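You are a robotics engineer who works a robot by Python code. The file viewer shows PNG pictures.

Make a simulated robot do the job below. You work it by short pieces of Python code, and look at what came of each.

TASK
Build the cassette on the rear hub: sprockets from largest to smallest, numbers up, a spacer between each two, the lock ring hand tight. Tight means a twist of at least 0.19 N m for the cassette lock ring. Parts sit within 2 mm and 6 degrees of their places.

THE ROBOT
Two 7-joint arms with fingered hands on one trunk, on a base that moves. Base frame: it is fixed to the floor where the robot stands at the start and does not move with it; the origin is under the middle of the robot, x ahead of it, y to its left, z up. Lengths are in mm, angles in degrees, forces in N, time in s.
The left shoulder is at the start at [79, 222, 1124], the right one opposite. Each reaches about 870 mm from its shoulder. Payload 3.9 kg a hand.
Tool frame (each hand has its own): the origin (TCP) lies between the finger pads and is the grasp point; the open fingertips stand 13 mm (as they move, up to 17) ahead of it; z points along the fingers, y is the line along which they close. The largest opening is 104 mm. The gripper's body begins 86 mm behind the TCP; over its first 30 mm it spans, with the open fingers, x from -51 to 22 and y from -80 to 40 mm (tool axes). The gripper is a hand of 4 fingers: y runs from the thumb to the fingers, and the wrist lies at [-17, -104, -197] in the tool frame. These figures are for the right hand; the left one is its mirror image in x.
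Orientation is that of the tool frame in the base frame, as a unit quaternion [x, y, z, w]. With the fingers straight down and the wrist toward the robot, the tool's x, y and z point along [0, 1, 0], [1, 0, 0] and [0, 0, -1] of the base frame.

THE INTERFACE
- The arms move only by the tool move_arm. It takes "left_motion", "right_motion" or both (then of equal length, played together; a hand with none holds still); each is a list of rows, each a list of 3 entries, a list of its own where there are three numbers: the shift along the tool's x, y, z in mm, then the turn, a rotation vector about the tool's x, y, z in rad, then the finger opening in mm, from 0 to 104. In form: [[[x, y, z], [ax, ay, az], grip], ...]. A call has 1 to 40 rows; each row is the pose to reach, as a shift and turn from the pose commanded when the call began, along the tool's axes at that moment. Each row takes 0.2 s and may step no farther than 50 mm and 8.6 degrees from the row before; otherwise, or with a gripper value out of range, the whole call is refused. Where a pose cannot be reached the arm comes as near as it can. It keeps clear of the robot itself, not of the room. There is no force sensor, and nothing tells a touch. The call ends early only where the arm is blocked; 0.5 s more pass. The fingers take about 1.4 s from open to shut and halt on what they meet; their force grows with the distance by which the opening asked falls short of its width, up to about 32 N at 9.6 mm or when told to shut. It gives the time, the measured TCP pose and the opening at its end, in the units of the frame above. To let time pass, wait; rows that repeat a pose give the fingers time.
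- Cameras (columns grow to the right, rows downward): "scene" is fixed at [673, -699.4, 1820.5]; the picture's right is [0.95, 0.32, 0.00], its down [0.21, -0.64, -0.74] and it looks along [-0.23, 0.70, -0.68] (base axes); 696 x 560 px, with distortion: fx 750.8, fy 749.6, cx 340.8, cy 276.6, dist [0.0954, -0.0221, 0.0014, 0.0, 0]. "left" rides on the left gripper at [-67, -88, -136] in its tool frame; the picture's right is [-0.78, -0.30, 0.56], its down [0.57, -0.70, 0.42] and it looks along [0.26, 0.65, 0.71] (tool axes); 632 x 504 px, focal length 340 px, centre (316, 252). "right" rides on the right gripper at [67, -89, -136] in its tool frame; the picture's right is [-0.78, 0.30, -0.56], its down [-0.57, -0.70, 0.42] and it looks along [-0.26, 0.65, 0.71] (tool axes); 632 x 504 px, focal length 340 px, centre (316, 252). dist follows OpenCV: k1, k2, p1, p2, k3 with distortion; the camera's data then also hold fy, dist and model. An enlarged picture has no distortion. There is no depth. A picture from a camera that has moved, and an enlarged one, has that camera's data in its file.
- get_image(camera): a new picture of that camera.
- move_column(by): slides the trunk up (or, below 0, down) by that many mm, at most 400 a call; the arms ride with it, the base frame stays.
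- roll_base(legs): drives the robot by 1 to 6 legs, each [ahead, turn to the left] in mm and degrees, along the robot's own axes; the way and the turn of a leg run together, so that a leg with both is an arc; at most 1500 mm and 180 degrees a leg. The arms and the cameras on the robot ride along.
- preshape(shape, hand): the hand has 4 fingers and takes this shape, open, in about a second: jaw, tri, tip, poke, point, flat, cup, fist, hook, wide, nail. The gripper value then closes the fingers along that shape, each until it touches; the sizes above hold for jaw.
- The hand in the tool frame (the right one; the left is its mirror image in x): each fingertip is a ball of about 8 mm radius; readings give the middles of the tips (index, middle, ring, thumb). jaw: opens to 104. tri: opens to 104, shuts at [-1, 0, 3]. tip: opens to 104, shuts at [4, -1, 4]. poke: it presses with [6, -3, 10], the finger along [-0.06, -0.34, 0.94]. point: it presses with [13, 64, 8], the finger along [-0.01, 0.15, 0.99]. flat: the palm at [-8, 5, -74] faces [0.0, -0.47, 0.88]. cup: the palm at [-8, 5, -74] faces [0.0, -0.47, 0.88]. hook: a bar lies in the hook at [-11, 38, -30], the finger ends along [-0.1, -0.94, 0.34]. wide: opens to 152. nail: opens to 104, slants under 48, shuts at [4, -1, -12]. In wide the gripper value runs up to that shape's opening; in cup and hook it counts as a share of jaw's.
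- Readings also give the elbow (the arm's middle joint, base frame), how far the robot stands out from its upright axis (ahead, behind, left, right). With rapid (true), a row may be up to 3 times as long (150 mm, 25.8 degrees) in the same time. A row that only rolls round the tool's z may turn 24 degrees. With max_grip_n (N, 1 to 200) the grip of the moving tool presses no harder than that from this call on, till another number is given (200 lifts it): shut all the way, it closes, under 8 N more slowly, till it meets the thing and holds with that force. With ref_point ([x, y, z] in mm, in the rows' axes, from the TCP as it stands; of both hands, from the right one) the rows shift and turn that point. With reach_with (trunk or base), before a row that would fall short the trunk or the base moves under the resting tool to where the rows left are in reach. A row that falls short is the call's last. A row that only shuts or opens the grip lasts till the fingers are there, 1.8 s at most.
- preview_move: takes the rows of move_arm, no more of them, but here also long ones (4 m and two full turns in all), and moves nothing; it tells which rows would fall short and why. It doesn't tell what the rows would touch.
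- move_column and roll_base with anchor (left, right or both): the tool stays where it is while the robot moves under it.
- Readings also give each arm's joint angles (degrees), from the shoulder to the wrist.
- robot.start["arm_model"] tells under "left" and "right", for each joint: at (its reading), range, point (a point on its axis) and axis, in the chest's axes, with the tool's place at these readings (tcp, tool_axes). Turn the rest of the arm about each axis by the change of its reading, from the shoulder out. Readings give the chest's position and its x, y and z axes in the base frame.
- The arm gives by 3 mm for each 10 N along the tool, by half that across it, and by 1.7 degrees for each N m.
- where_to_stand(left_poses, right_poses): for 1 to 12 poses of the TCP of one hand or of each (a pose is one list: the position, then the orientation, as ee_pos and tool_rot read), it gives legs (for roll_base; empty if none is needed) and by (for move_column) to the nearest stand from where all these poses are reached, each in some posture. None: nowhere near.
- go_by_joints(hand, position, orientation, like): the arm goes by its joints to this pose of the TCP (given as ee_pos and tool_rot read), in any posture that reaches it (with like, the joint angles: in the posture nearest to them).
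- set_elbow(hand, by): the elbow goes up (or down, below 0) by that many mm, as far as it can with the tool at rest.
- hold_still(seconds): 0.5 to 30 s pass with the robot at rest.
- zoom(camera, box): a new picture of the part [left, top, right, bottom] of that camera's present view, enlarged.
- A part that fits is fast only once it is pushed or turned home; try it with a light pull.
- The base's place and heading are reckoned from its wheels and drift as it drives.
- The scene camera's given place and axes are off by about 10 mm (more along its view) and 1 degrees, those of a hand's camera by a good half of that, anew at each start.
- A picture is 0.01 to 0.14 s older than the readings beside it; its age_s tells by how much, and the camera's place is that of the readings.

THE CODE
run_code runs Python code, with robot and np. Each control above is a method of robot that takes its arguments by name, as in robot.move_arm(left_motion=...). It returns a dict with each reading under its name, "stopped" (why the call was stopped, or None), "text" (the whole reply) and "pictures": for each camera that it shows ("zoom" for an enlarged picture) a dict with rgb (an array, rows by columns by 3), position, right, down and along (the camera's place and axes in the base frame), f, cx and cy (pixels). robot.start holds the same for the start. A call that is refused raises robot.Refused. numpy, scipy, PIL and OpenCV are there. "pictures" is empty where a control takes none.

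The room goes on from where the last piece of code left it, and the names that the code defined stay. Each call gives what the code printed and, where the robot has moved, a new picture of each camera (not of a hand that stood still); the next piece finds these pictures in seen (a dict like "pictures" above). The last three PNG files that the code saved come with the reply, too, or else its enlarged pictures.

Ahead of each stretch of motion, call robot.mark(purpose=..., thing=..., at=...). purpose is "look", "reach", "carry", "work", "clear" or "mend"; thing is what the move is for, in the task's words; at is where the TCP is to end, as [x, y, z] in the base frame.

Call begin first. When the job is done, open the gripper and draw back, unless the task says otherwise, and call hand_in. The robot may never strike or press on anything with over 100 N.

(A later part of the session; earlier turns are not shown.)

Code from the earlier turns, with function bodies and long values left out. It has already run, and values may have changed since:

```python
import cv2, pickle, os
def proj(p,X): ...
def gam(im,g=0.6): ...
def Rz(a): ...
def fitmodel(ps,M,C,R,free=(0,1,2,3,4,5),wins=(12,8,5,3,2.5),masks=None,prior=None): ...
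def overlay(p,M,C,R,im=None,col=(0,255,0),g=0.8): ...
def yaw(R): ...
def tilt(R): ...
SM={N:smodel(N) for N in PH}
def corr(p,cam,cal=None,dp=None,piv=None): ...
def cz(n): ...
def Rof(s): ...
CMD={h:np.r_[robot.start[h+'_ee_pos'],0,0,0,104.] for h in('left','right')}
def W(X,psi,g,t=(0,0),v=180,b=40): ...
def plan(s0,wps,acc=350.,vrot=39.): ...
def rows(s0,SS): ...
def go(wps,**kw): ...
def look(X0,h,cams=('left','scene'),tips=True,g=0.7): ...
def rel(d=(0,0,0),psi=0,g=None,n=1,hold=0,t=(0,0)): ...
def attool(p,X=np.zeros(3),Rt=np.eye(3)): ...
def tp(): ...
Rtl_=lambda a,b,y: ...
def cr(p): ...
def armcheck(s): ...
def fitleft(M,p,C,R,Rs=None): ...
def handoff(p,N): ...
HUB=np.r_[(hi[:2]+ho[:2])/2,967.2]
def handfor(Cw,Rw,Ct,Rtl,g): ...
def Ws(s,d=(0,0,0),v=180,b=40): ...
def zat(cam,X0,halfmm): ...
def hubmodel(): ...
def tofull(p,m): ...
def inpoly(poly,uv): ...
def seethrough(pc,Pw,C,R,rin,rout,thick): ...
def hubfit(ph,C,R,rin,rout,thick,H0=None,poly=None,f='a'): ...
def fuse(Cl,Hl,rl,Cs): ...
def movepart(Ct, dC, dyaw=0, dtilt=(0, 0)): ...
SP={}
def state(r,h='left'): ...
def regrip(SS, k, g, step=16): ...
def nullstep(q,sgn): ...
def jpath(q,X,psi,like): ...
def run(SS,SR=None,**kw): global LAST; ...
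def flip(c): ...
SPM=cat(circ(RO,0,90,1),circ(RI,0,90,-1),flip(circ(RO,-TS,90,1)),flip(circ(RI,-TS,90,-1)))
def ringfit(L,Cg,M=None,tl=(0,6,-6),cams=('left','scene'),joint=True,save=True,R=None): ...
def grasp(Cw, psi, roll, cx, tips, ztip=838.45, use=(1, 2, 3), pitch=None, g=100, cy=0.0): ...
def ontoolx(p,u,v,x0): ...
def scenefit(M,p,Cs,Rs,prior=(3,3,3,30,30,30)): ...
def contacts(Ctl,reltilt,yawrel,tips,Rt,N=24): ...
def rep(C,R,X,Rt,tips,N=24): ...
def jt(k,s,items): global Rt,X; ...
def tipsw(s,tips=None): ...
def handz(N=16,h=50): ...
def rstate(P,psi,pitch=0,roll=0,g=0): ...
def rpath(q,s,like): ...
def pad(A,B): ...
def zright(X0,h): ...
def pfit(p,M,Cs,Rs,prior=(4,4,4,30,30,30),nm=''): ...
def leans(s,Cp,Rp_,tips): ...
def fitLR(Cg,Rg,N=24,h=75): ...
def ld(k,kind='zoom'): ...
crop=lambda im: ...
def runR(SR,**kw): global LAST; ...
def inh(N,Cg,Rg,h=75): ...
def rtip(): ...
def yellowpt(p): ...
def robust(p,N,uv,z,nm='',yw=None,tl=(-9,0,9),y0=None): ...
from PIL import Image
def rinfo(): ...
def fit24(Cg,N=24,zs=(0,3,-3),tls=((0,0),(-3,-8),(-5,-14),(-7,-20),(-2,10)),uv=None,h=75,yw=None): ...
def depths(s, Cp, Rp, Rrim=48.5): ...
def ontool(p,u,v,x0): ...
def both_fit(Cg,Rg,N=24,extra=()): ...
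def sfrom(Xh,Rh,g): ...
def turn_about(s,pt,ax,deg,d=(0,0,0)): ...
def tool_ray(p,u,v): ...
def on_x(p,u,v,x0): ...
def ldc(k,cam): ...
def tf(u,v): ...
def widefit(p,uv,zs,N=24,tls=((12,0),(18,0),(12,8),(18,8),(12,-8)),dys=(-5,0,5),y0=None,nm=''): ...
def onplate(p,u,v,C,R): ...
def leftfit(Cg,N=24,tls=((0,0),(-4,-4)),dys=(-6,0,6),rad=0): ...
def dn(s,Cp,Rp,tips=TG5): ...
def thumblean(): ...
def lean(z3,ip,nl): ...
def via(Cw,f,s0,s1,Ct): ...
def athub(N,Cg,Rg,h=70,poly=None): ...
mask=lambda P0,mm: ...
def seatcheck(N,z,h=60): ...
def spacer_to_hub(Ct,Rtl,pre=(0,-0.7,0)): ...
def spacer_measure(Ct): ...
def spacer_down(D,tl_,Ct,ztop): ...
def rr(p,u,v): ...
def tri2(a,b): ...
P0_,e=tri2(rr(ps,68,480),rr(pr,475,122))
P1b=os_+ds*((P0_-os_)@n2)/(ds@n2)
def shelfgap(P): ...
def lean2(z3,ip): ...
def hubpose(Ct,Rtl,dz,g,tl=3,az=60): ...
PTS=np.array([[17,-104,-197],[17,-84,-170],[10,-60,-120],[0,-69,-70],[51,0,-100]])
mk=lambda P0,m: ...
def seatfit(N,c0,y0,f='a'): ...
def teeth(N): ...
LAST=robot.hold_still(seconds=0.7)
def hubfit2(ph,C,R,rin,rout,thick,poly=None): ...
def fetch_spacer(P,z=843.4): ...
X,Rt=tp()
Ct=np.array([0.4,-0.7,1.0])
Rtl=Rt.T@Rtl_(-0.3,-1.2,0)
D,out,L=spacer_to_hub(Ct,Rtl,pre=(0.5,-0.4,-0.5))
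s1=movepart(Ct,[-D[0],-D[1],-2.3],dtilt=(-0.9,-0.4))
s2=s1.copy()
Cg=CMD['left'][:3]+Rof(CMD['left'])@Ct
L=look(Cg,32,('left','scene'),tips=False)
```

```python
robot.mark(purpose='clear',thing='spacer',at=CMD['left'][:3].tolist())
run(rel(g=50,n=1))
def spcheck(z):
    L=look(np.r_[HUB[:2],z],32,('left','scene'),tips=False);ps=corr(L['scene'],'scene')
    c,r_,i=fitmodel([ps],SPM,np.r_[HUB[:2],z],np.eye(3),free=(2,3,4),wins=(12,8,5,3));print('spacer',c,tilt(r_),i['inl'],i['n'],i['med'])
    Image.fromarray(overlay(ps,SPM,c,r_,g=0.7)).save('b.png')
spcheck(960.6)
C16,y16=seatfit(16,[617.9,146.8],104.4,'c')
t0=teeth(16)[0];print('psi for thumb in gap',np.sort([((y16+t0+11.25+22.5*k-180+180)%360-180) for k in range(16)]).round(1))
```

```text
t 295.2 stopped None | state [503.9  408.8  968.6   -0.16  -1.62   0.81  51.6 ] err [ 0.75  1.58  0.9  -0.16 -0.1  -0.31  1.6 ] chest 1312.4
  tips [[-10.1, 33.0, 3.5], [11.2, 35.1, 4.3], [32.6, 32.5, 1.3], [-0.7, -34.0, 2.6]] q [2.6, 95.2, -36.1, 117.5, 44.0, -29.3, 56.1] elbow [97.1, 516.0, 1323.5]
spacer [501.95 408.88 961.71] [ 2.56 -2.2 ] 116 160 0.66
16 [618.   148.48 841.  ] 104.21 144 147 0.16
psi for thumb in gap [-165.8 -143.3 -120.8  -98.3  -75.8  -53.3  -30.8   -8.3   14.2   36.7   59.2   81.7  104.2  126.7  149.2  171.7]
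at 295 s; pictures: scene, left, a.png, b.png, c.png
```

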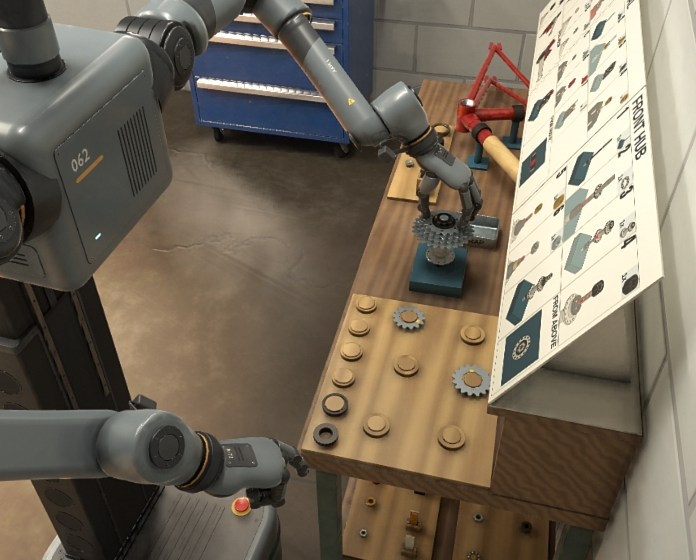

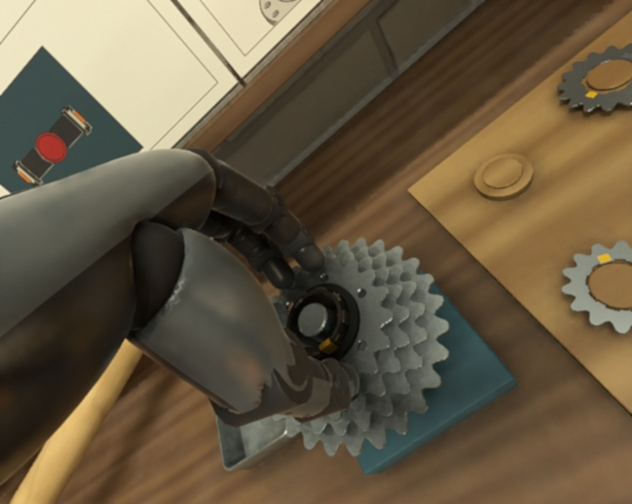

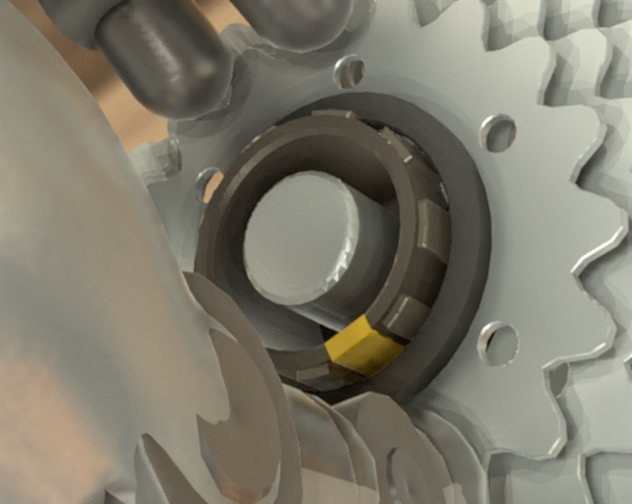

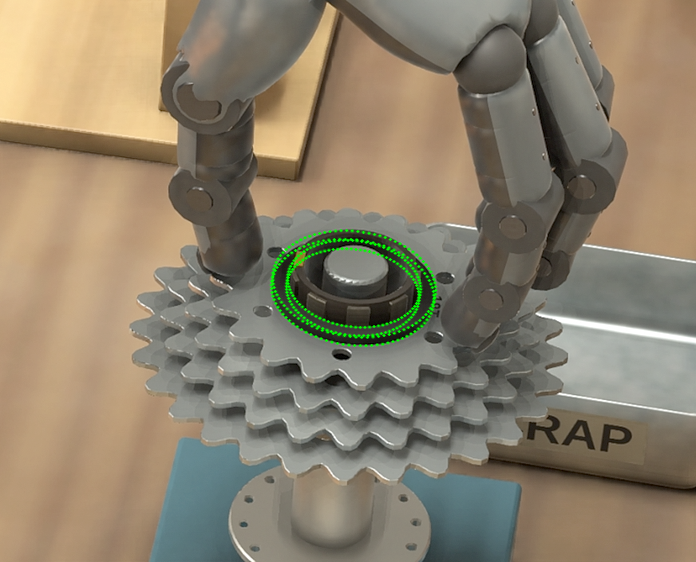

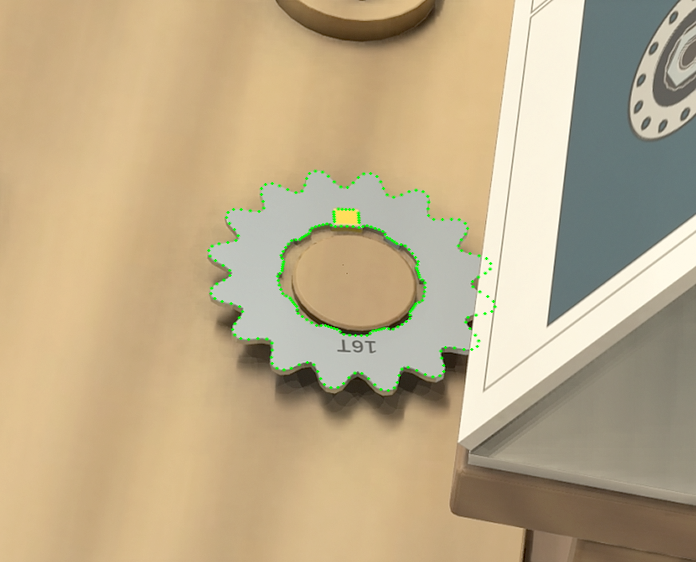

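```python
ps=corr(zat('scene',np.r_[HUB[:2],960.],32),'scene')
for z in(960.6,961.2,961.8,962.5):
    c,r_,i=fitmodel([ps],SPM,np.r_[HUB[:2],z],np.eye(3),free=(0,1),wins=(6,4,3));print(z,c-HUB,i['inl'],i['n'],i['med'])
Image.fromarray(cv2.resize(gam(ps['rgb'],0.55)[180:400,220:490],None,fx=4,fy=4,interpolation=cv2.INTER_CUBIC)).save('a.png')
print(PTS)
T64=np.array([[-10.4,39.5,4.1],[11.1,39.5,3.4],[32.7,36,0.7],[0.1,-39.5,3.4]])
for psi in(-30.8,-53.3):
    sg=grasp(C16,psi,1.0,0.3,T64,ztip=838.0,use=(0,1,3),g=82,cy=0.8);print(sg,shelfgap(sg[:3]+PTS@Rof(sg).T),(sg[:3]+PTS@Rof(sg).T)[:,2])
    sh=np.r_[HUB+[0,0,8],psi+80.9,0,0,50];sh2=sh.copy();sh2[2]+=22
    s0=CMD['left'];sa=s0.copy();sa[2]=998;m=np.r_[540,200,900,psi,0,0,82]
    print(robot.preview_move(left_motion=rows(s0,[sa,m,sg,m,sh2,sh]))['text'][:300])
```

```text
960.6 [ 0.16  0.6  -6.6 ] 127 156 0.66
961.2 [ 0.29 -0.15 -6.  ] 126 156 0.67
961.8 [ 0.42 -0.89 -5.4 ] 122 156 0.68
962.5 [ 0.56 -1.77 -4.7 ] 121 155 0.65
[[  17 -104 -197]
 [  17  -84 -170]
 [  10  -60 -120]
 [   0  -69  -70]
 [  51    0 -100]]
pitch 0.35 tips z [838.   838.32 840.63 838.03] r [40.2 40.2 47.8 40.3]
[617.14 148.6  841.68 -30.8   -1.04   0.21  82.  ] [90. 81. 66. 79. -7.] [1037.71 1010.84  961.11  911.24  940.77]
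every row is in reach
left fingertips at the last pose, as now bent (base frame): [[531.0, 428.0, 971.0], [516.0, 443.0, 971.0], [499.0, 455.0, 974.0], [480.0, 383.0, 972.0]]
pitch 0.35 tips z [838.   838.32 840.63 838.03] r [40.2 40.2 47.8 40.3]
[617.25 148.92 841.68 -53.3   -0.88   0.59  82.  ] [ 59.  51.  45.  59. -22.] [1037.71 1010.84  961.11  911.24  940.77]
every row is in reach
left fingertips at the last pose, as now bent (base frame): [[536.0, 416.0, 971.0], [528.0, 435.0, 971.0], [517.0, 453.0, 974.0], [472.0, 393.0, 972.0]]
at 295 s; pictures: scene, a.png
```

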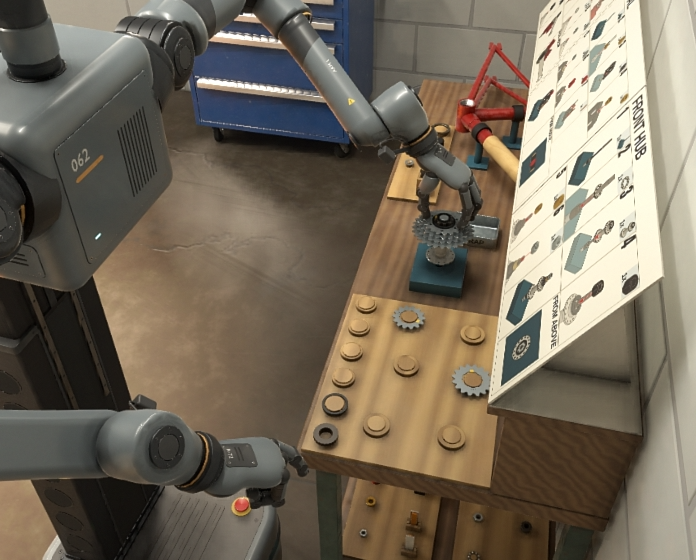

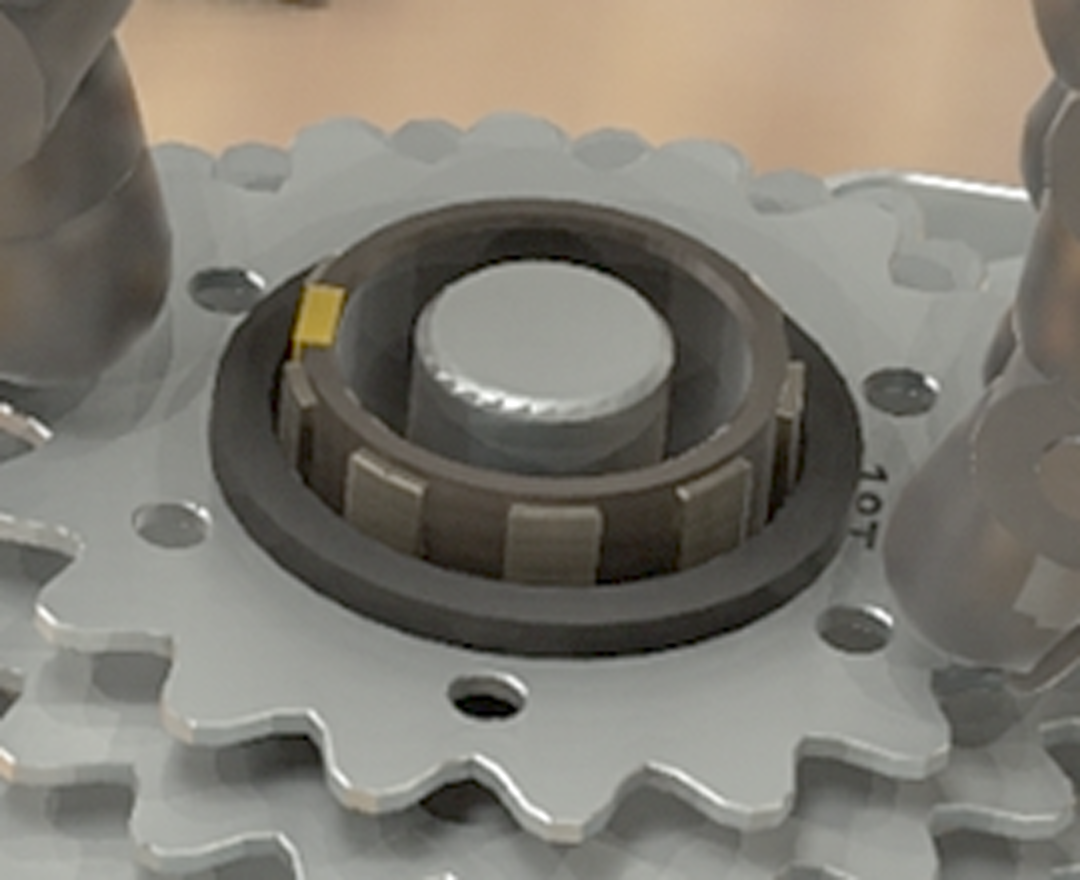

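```python
X,Rt=tp();ps=corr(zat('scene',X+Rt@np.array([10,-30,-120]),130),'scene');im=gam(ps['rgb'],0.7)
def ptool(q): return proj(ps,X+np.atleast_2d(q)@Rt.T)
for z in(-100,-130,-150,-170,-200):
    for y in range(-100,61,20):
        u=ptool([13,y,z])[0];cv2.circle(im,(int(u[0]),int(u[1])),2,(255,0,0) if y else (0,0,255),-1)
    cv2.putText(im,str(z),(int(u[0])+5,int(u[1])),0,0.4,(255,0,0),1)
Image.fromarray(im).save('a.png')
print(P0_,P1b)
```

```text
[ 656.46  -46.34 1026.35] [ 805.89  -33.94 1286.43]
at 295 s; pictures: a.png
```

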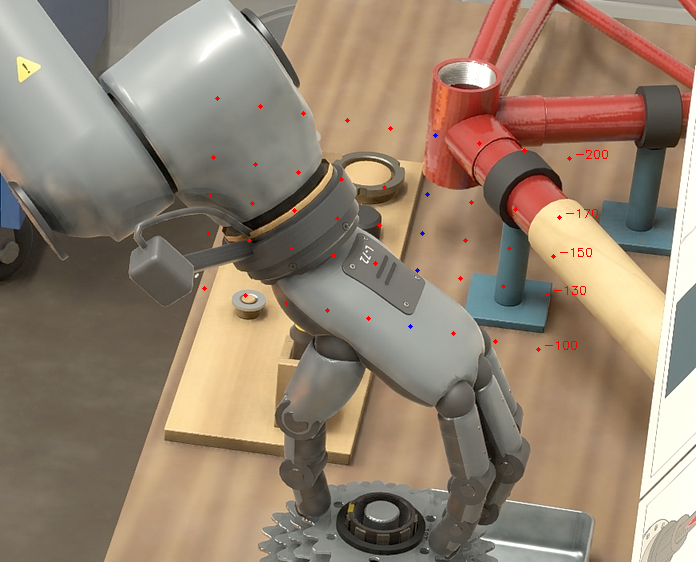

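```python
def surf():
    P=[(51,30,-100),(-25,30,-100),(51,65,-55),(-25,65,-55),(45,55,0),(-22,55,0),(45,-5,-125),(-18,-5,-125),(48,15,-112),(-22,15,-112)]
    for c,ry,rx in[((15,-62,-140),40,35),((15,-70,-155),42,36),((16,-82,-170),45,38),((17,-104,-197),52,48),((17,-115,-230),52,48)]:
        P+=[(c[0]+rx*np.cos(a),c[1]+ry*np.sin(a),c[2]) for a in np.arange(12)*np.pi/6]
    return np.array(P,float)
SURF=surf()
def gap3(s):
    P=s[:3]+SURF@Rof(s).T;g=shelfgap(P);dz=np.maximum(1008-P[:,2],0)
    return round(float(np.where(g>0,np.hypot(g,dz),np.where(dz>0,dz,g)).min()))
sg=grasp(C16,-30.8,1.0,0.3,T64,ztip=837.9,use=(0,1,3),g=82,cy=0.8)
s0=CMD['left'].copy();sa=s0.copy();sa[2]=1000
wp=[Ws(sa,v=120,b=15),W([508,315,992],-10,50,v=200,b=40),W([530,205,905],-27,82,v=200,b=40),Ws(sg,(-12,5,19),v=150,b=14),Ws(sg,(0,0,9),v=60,b=4),Ws(sg,v=40)]
SS=plan(s0,wp);SS[:,6]=50;SS=regrip(SS,5,82);SS=np.r_[SS,SS[-1:]]
for s in SS: print(s[:4].round(0),s[6],gap3(s))
```

```text
pitch 0.35 tips z [837.9  838.22 840.53 837.93] r [40.2 40.2 47.8 40.3]
[503. 407. 975.   0.] 50.0 40
[503. 404. 995.  -0.] 50.0 50
[505. 371. 997.  -4.] 50.0 50
[507. 332. 992.  -8.] 50.0 46
[512. 297. 976. -13.] 50.0 36
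[518. 266. 953. -18.] 66.0 33
[524. 235. 929. -22.] 82.0 37
[535. 208. 907. -26.] 82.0 48
[555. 188. 891. -28.] 82.0 34
[576. 173. 878. -29.] 82.0 29
[598. 159. 865. -30.] 82.0 27
[611. 151. 855. -31.] 82.0 29
[617. 149. 847. -31.] 82.0 32
[617. 149. 842. -31.] 82.0 33
[617. 149. 842. -31.] 82.0 33
at 295 s; pictures: none, as the robot has not moved
```

```python
robot.mark(purpose='reach',thing='16T sprocket',at=sg[:3].tolist())
run(SS)
L=look(C16,62,('left','scene'))
X,Rt=tp();c,r_=pfit(corr(attool(L['left'],X,Rt),'left'),SM[16],[C16],[Rz(y16)],nm='left');print('hand offset',C16-c,tipsw(CMD['left']))
```

```text
t 298.3 stopped None | state [618.1  149.2  841.5  -30.82  -1.29   0.19  84.4 ] err [ 0.96  0.6  -0.08 -0.02 -0.25 -0.02  2.4 ] chest 1312.6
  tips [[-11.3, 48.8, 4.3], [11.1, 49.8, 3.9], [34.2, 48.9, 1.4], [0.1, -49.5, 2.9]] q [35.4, 44.4, -60.7, 85.1, 42.6, -35.5, 22.9] elbow [246.5, 390.5, 1147.7]
left [621.12 148.44 837.75] 103.33 [ 1.82 -1.35] 67 85 0.76
hand offset [-3.12  0.04  3.25] [[653.26 113.83 837.77]
 [665.59 132.56 837.79]
 [676.65 152.91 839.88]
 [574.66 173.97 838.37]]
at 298 s; pictures: scene, left, a.png, b.png
```

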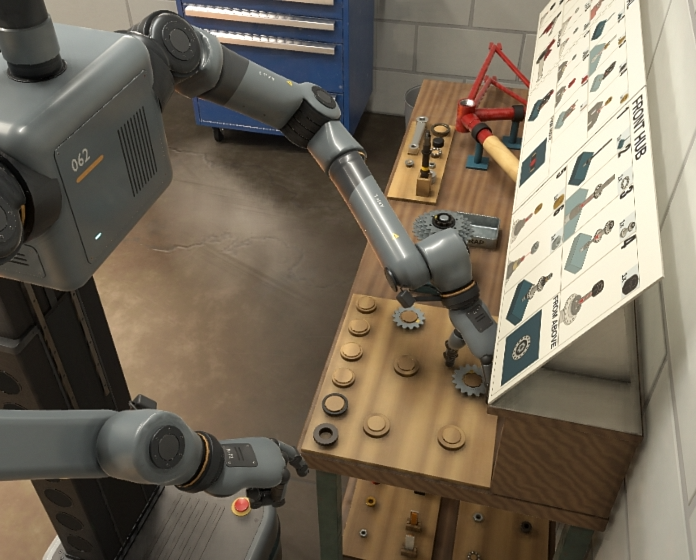

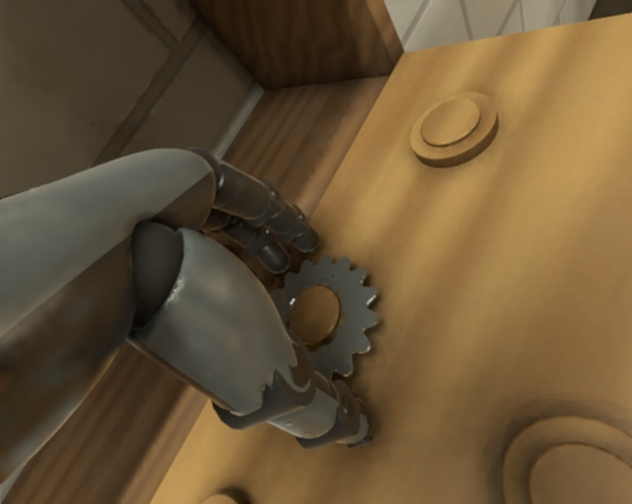

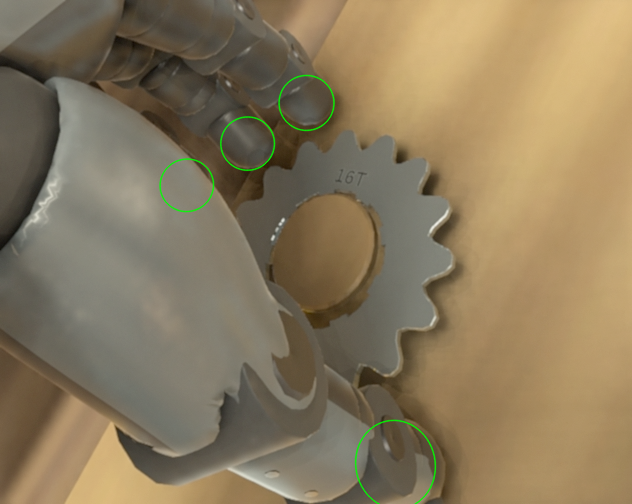

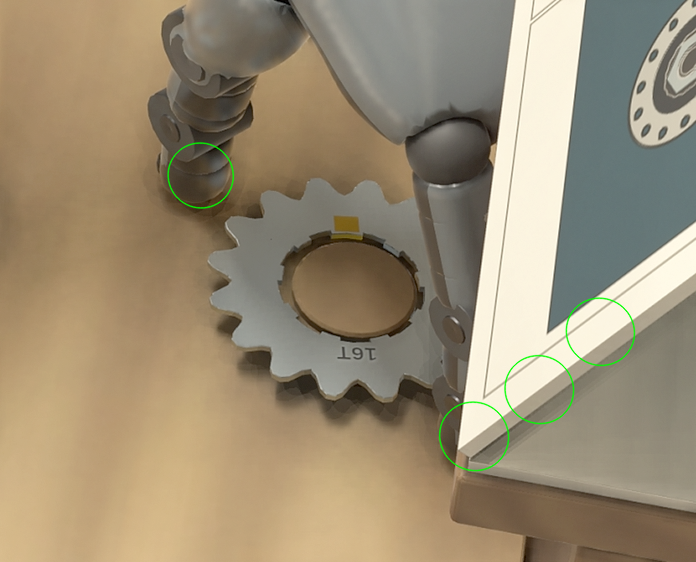

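```python
pl=corr(attool(L['left'],X,Rt),'left');best=None
for dx in(-2,0,2):
  for dy in(-2,0,2):
    c,r_,i=fitmodel([pl],SM[16],C16+[dx,dy,0],Rz(y16),free=(0,1,2,5),wins=(10,6,4,3))
    if best is None or i['inl']>best[2]['inl']: best=(c,r_,i)
c,r_,i=best;print(c,yaw(r_),i['inl'],i['n'],i['med'],'hand offset',C16-c)
Image.fromarray(overlay(pl,SM[16],c,r_,g=0.7)).save('a.png')
ps=corr(L['scene'],'scene');c2,r2,i=fitmodel([ps],SM[16],C16.copy(),Rz(y16),free=(0,1,5),wins=(10,6,4,3));print(c2,yaw(r2),i['inl'],i['n'],i['med'])
print(T64,Rt.T@(c-X))
```

```text
[617.07 148.29 840.34] 104.22084193187622 93 107 0.32 hand offset [0.93 0.19 0.66]
[617.98 148.52 841.  ] 104.18938019413162 125 132 0.22
[[-10.4  39.5   4.1]
 [ 11.1  39.5   3.4]
 [ 32.7  36.    0.7]
 [  0.1 -39.5   3.4]] [-0.28  0.08  1.24]
at 298 s; pictures: a.png
```

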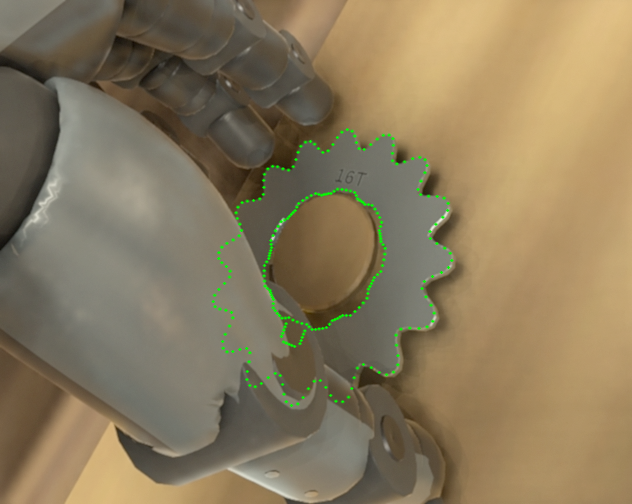

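```python
run(rel(g=54,n=1),max_grip_n=4)
robot.mark(purpose='carry',thing='16T sprocket',at=HUB.tolist())
go([Ws(CMD['left'],(0,0,9),v=30)])
X,Rt=tp();Cg=c+[0,0,9]
L=look(Cg,55,('left','scene'),tips=False)
pl=corr(attool(L['left'],X,Rt),'left');ps=corr(L['scene'],'scene')
Cl,Rl=pfit(pl,SM[16],[Cg,Cg-[0,0,3],Cg+[0,0,3],Cg+[-1.5,0,0]],[Rz(y16)],nm='left')
Cs,Rs=pfit(ps,SM[16],[Cl,C16+[0,0,9]],[Rl],nm='scene')
print('in tool',Rt.T@(Cl-X),'depth',dn(CMD['left'],Cl,Rl,LAST['left_fingertips']))
```

```text
t 299.4 stopped None | state [617.8  149.7  841.5  -30.82  -1.29   0.19  64.6 ] err [ 0.66  1.1  -0.08 -0.02 -0.25 -0.02 10.6 ] chest 1312.6
  tips [[-10.9, 39.9, 4.3], [10.5, 40.1, 4.5], [32.3, 34.5, 1.4], [0.2, -40.3, 3.5]] q [35.3, 44.5, -60.7, 85.2, 42.5, -35.5, 22.9] elbow [246.5, 390.5, 1147.7]
t 300.2 stopped None | state [617.   149.1  849.4  -30.67  -1.19   0.24  63.4 ] err [-0.14  0.5  -1.18  0.13 -0.16  0.03  9.4 ] chest 1312.6
  tips [[-10.9, 39.9, 4.3], [11.0, 39.6, 4.1], [31.9, 33.9, 0.5], [0.6, -38.6, 3.1]] q [35.4, 45.3, -60.3, 86.7, 42.7, -36.5, 23.2] elbow [248.9, 393.6, 1150.1]
left [617.45 147.47 848.97] 105.65 [ 0.44 -0.12] 85 100 0.38
scene [617.22 149.16 848.33] 105.36 [0.51 0.42] 128 133 0.18
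in tool [-0.78  0.83  1.62] depth [2.0, 2.1, -1.1, 2.0]
at 300 s; pictures: scene, left, a.png, b.png
```

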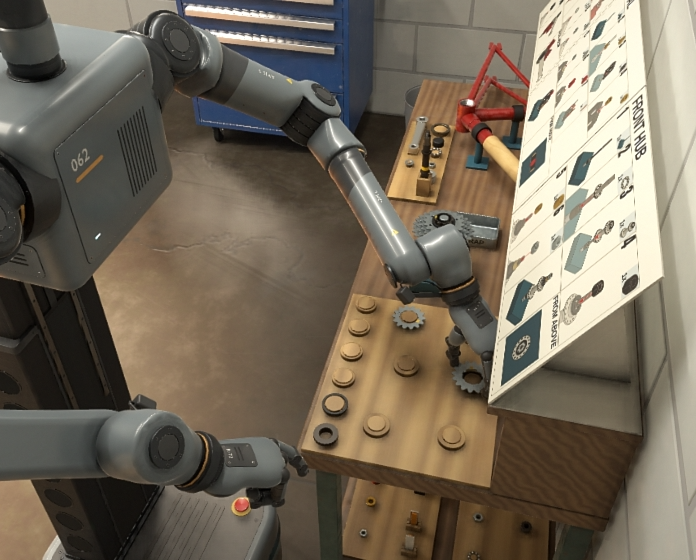

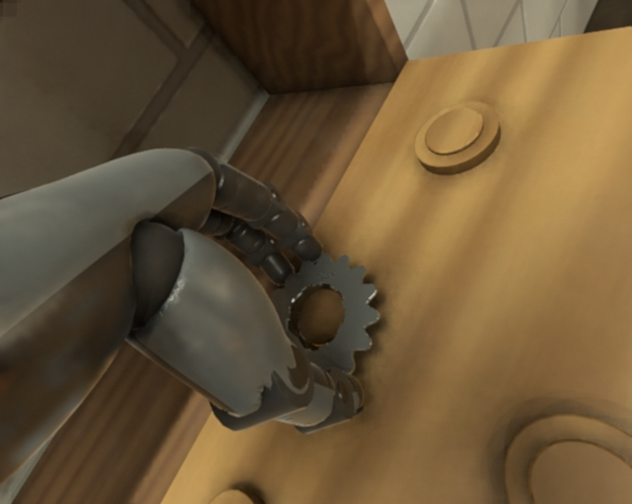

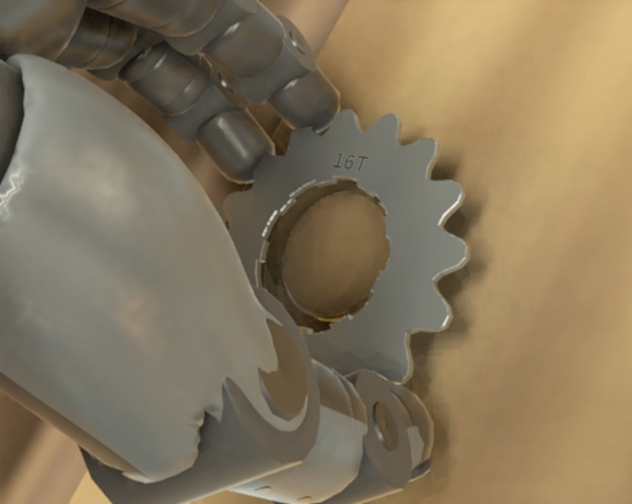

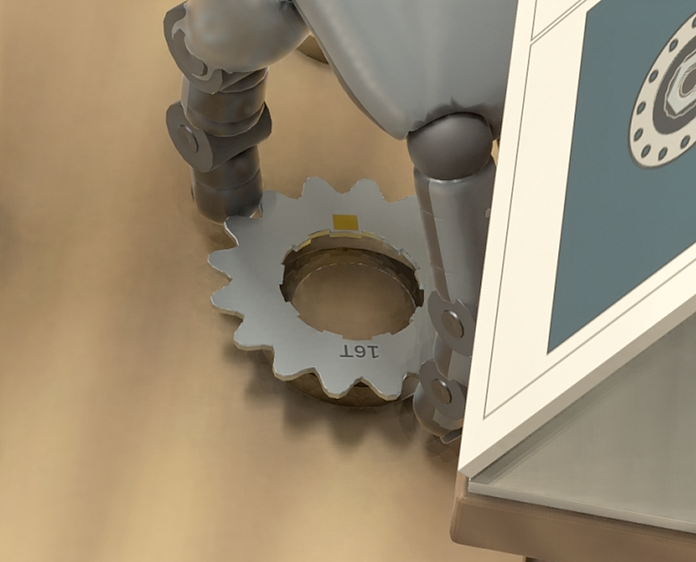

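```python
Ct=Rt.T@(Cl-X);Rtl=Rt.T@Rl
sh,Rw=hubpose(Ct,Rtl,6.0,54,tl=0);print(sh)
s0=CMD['left'].copy()
wp=[Ws(s0,(-8,3,11),v=60,b=8),dict(s=via([530,205,905],0.2,s0,sh,Ct),v=150,b=40),dict(s=via([505,305,990],0.66,s0,sh,Ct),v=170,b=40),Ws(sh,(0,0,20),v=130,b=12),Ws(sh,v=45)]
SS=plan(s0,wp,acc=280);print(len(SS));print([(s[:4].round(0).tolist(),gap3(s)) for s in SS])
assert min(gap3(s) for s in SS)>20
robot.mark(purpose='carry',thing='16T sprocket',at=sh[:3].tolist())
run(SS)
X,Rt=tp();L,Cl,Rl,Cs,Rs=athub(16,X+Rt@Ct,Rt@Rtl,50)
ph=zat('left',HUB+[0,0,3],30);Hl,rl=hubfit2(ph,Cl,Rl,16.6,35,2.0);D=fuse(Cl,Hl,rl,Cs);print(D)
```

```text
[500.78 408.77 974.8   48.77  -0.04  -1.33  54.  ]
16
[([614.0, 150.0, 855.0, -31.0], 29), ([602.0, 156.0, 865.0, -29.0], 24), ([582.0, 170.0, 877.0, -25.0], 28), ([560.0, 185.0, 889.0, -21.0], 34), ([540.0, 202.0, 903.0, -16.0], 50), ([526.0, 223.0, 921.0, -9.0], 46), ([520.0, 244.0, 939.0, -1.0], 45), ([514.0, 265.0, 957.0, 7.0], 51), ([509.0, 286.0, 974.0, 14.0], 47), ([505.0, 309.0, 987.0, 22.0], 54), ([503.0, 335.0, 992.0, 30.0], 57), ([502.0, 361.0, 993.0, 36.0], 57), ([501.0, 386.0, 994.0, 43.0], 58), ([501.0, 406.0, 991.0, 48.0], 58), ([501.0, 409.0, 980.0, 49.0], 53), ([501.0, 409.0, 975.0, 49.0], 50)]
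t 303.9 stopped None | state [501.3  408.4  973.8   48.63  -0.34  -1.22  62.9 ] err [ 0.52 -0.37 -1.   -0.14 -0.29  0.11  8.9 ] chest 1311.8
  tips [[-9.7, 39.2, 3.3], [11.0, 39.6, 4.1], [31.9, 33.2, 1.0], [0.9, -39.1, 2.6]] q [0.8, 70.5, -24.9, 120.4, 22.5, -79.3, 93.5] elbow [99.1, 488.8, 1203.1]
left [501.49 409.54 972.35] 184.05 [-1.07  0.68] 96 106 0.31
scene [499.81 410.15 974.01] 184.08 [-0.64  0.63] 124 133 0.26
  in tool [0.03 1.02 2.46] rel tilt [0.11 0.36] depth/r [(0.6, 39.4), (1.4, 40.1), (-1.7, 45.3), (0.4, 40.1)]
hub seen [503.33 407.08 967.2 ] 81 83 0.22
offset: left only [-1.85  2.46  5.15] fused [-2.05  1.05  7.04] [-2.1   1.02  7.01]
[-2.07  1.03  7.02]
at 304 s; pictures: scene, left, b.png, a.png
```

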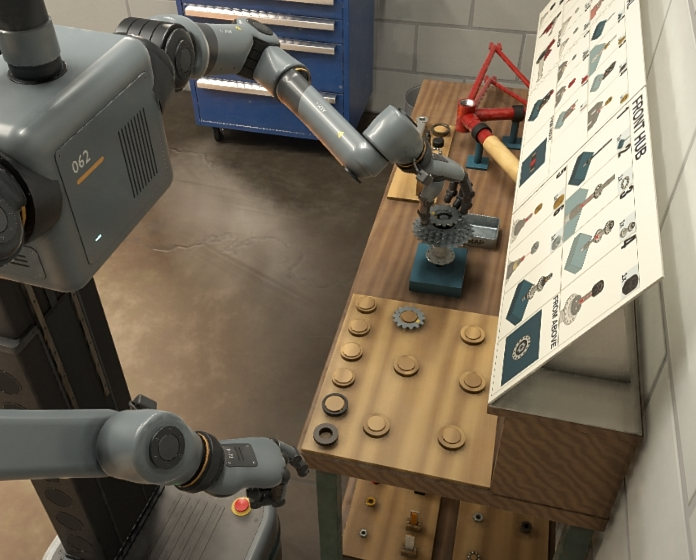

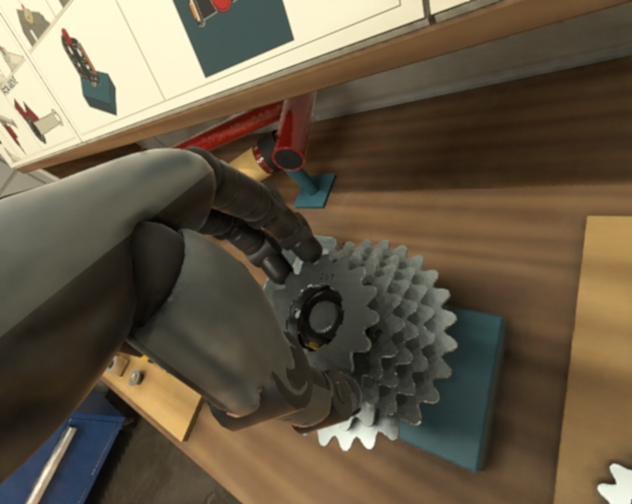

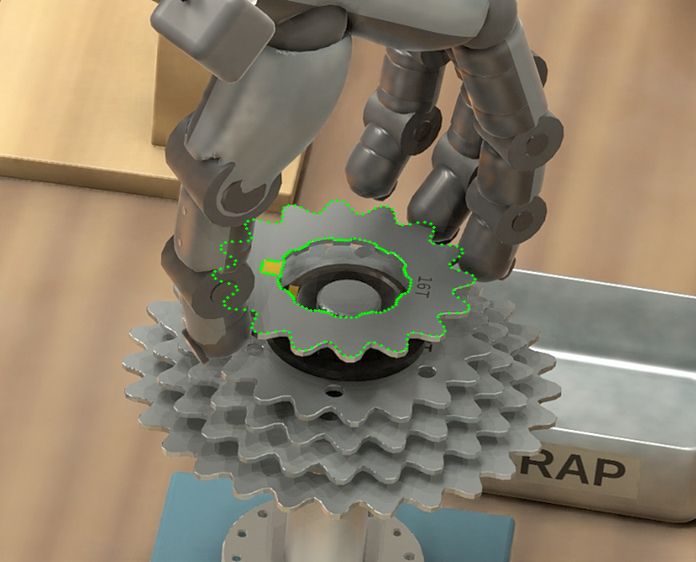

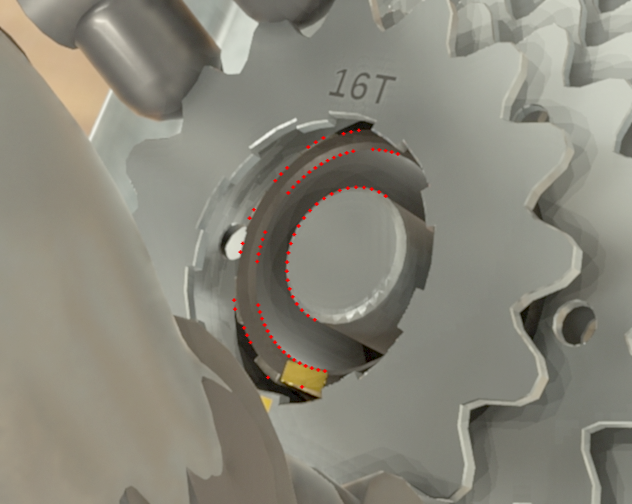

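```python
Ct=Rt.T@(Cl-X);Rtl=Rt.T@Rl
s1=movepart(Ct,[-D[0]*0.9,-D[1]*0.9,-3.6],dyaw=1.0,dtilt=(-0.7,0.55))
go([Ws(s1,v=14)])
X,Rt=tp();L,Cl,Rl,Cs,Rs=athub(16,X+Rt@Ct,Rt@Rtl,50)
ph=zat('left',HUB+[0,0,3],30);Hl,rl=hubfit2(ph,Cl,Rl,16.6,35,2.0);D=fuse(Cl,Hl,rl,Cs);print(D)
```

```text
t 304.6 stopped None | state [502.2  407.8  970.7   49.5    0.46  -0.41  63.1 ] err [-0.49 -0.01 -0.5  -0.27 -0.05  0.22  9.1 ] chest 1311.8
  tips [[-9.7, 39.2, 3.3], [11.0, 39.6, 4.1], [31.9, 33.2, 1.0], [0.9, -39.1, 2.6]] q [2.8, 69.3, -26.7, 119.3, 21.9, -81.4, 93.6] elbow [109.3, 486.7, 1197.5]
left [503.39 408.58 968.8 ] 185.16 [-0.42 -0.07] 95 105 0.27
scene [501.89 410.17 969.83] 185.13 [-0.01 -0.21] 126 135 0.18
  in tool [-0.03  1.02  2.41] rel tilt [0.26 0.29] depth/r [(0.7, 39.4), (1.4, 40.1), (-1.7, 45.3), (0.4, 40.1)]
hub seen [503.14 407.05 967.2 ] 90 102 0.32
offset: left only [0.26 1.53 1.6 ] fused [ 0.12 -0.14  3.7 ] [ 0.16 -0.12  3.72]
[ 0.14 -0.13  3.71]
at 305 s; pictures: scene, left, b.png, a.png
```

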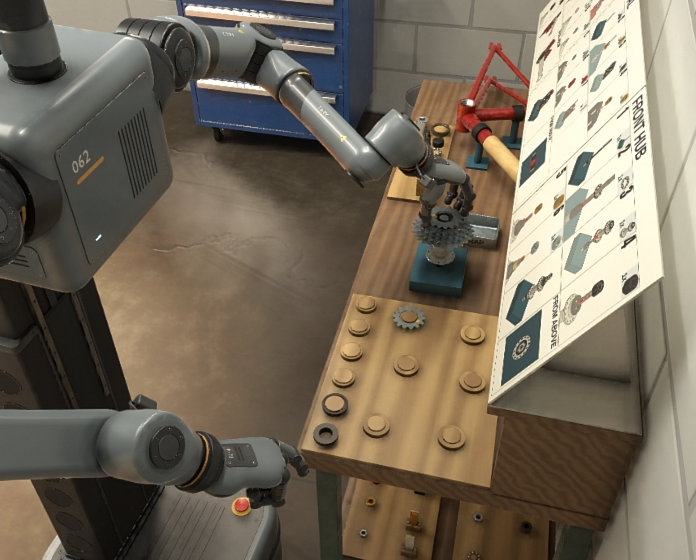

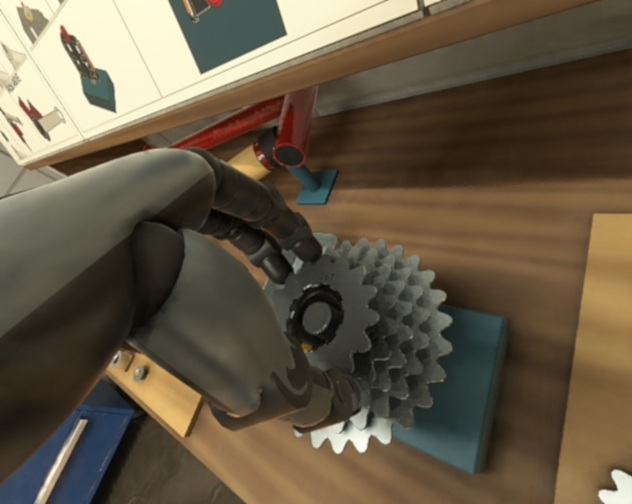

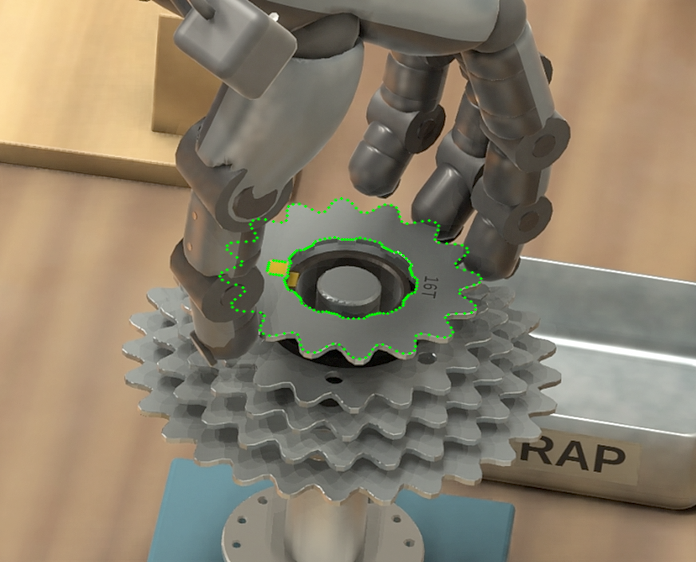

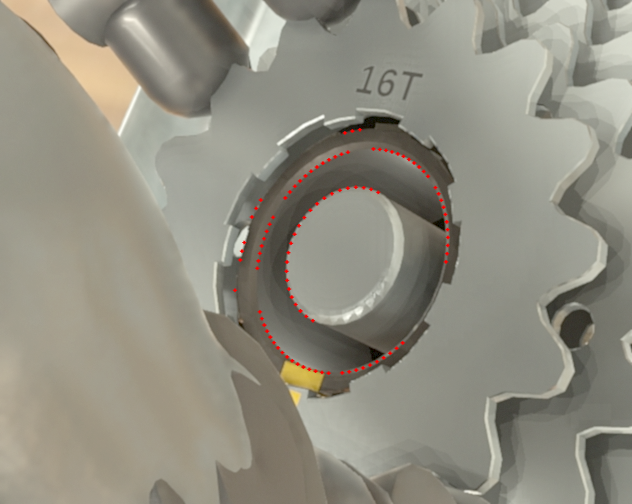

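```python
Ct=Rt.T@(Cl-X);Rtl=Rt.T@Rl
s2=CMD['left'].copy();s2[:3]+=[-0.1,0.1,-5.7]
go([Ws(s2,v=11)])
X,Rt=tp();print('expected',X+Rt@Ct);L,Cl,Rl,Cs,Rs=athub(16,X+Rt@Ct,Rt@Rtl,50)
```

```text
t 305.4 stopped None | state [502.7  408.3  965.4   49.5    0.46  -0.41  62.7 ] err [ 0.11  0.39 -0.1  -0.27 -0.05  0.22  8.7 ] chest 1311.8
  tips [[-9.7, 39.2, 3.3], [11.0, 39.6, 4.1], [31.9, 33.2, 1.0], [0.9, -39.1, 2.6]] q [2.6, 68.8, -27.2, 118.8, 21.2, -80.9, 93.8] elbow [104.4, 490.0, 1194.2]
expected [503.29 408.68 963.1 ]
left [503.46 408.27 963.67] 185.62 [-0.33  0.08] 88 97 0.25
scene [501.63 409.5  964.88] 185.65 [-0.1  -0.07] 124 129 0.17
  in tool [-0.42  0.82  1.84] rel tilt [0.29 0.46] depth/r [(1.2, 39.5), (1.9, 40.4), (-1.3, 45.7), (1.1, 39.9)]
at 305 s; pictures: scene, left, a.png, b.png
```

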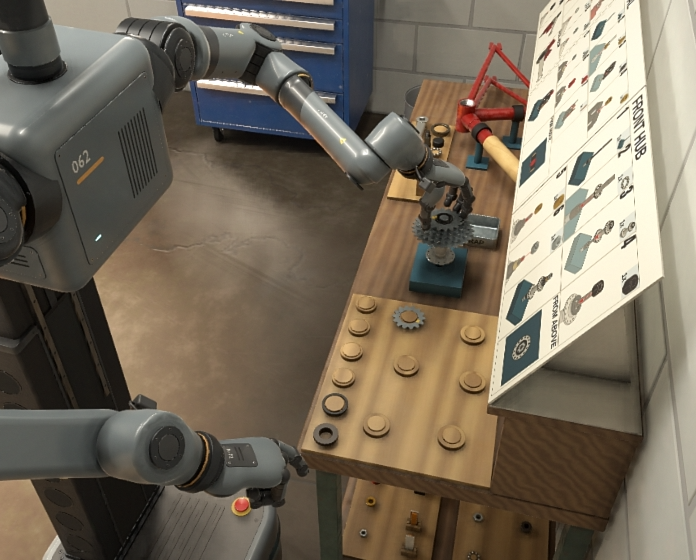

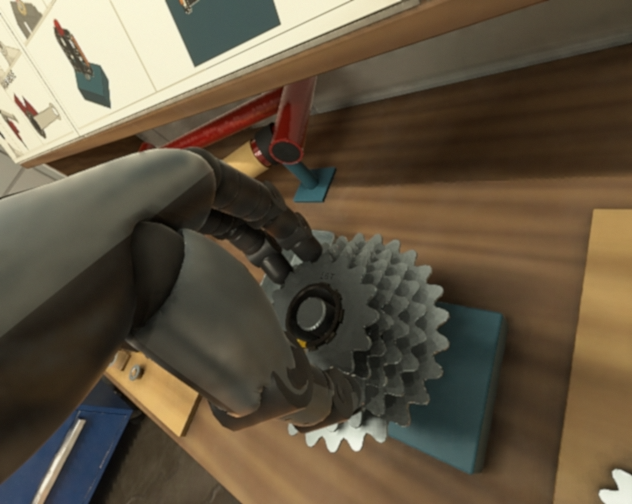

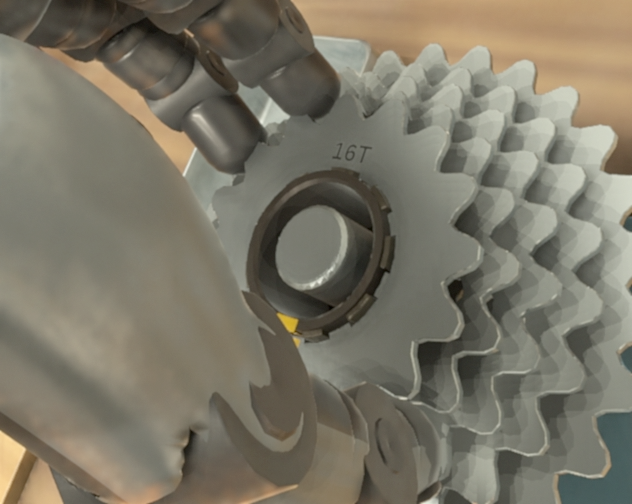

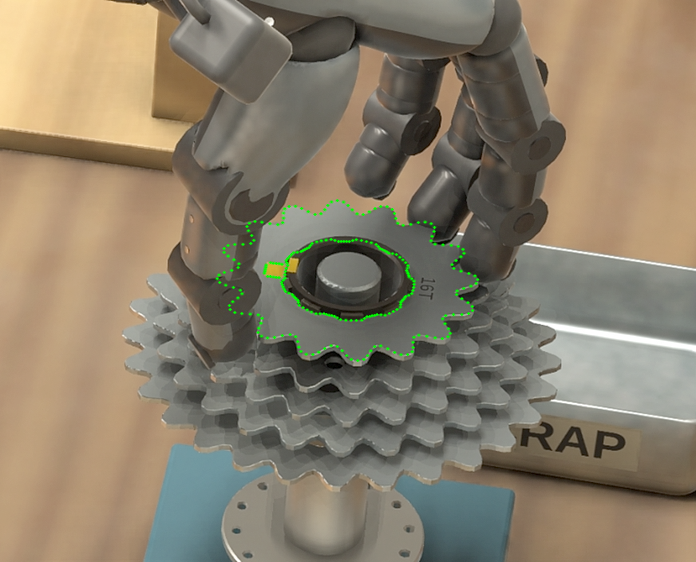

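```python
robot.mark(purpose='clear',thing='16T sprocket',at=CMD['left'][:3].tolist())
run(rel(g=78,n=1))
seatcheck(16,962.5)
ps=corr(zat('scene',SP[1],32),'scene');c,r_,i=fitmodel([ps],SPM,SP[1].copy(),np.eye(3),free=(0,1),wins=(8,5,3));print(SP[1],c,i['inl'],i['n'])
C14,y14=seatfit(14,[479.1,259.8],344.5,'c')
t0=teeth(14)[0];print('psi for thumb in gap',np.sort([((y14+t0+360/28+360/14*k-180+180)%360-180) for k in range(14)]).round(1))
```

```text
t 306.6 stopped None | state [502.6  408.3  965.    49.5    0.46  -0.41  78.5 ] err [ 0.01  0.39 -0.5  -0.27 -0.05  0.22  0.5 ] chest 1311.8
  tips [[-11.4, 46.1, 3.9], [11.2, 47.2, 4.0], [33.4, 47.2, 1.0], [0.9, -47.1, 3.1]] q [2.6, 68.8, -27.2, 118.7, 21.2, -80.8, 93.8] elbow [104.4, 490.0, 1194.2]
16 seat [501.95 408.88 962.3 ] yaw 185.6 tilt [ 0.09 -0.14] 103 116 0.41
[413.03  27.82 842.1 ] [413.08  28.4  842.1 ] 150 180
14 [478.95 260.45 841.  ] 344.62 135 135 0.15
psi for thumb in gap [-156.8 -131.1 -105.4  -79.7  -53.9  -28.2   -2.5   23.2   48.9   74.6  100.3  126.1  151.8  177.5]
at 307 s; pictures: scene, left, b.png, c.png
```

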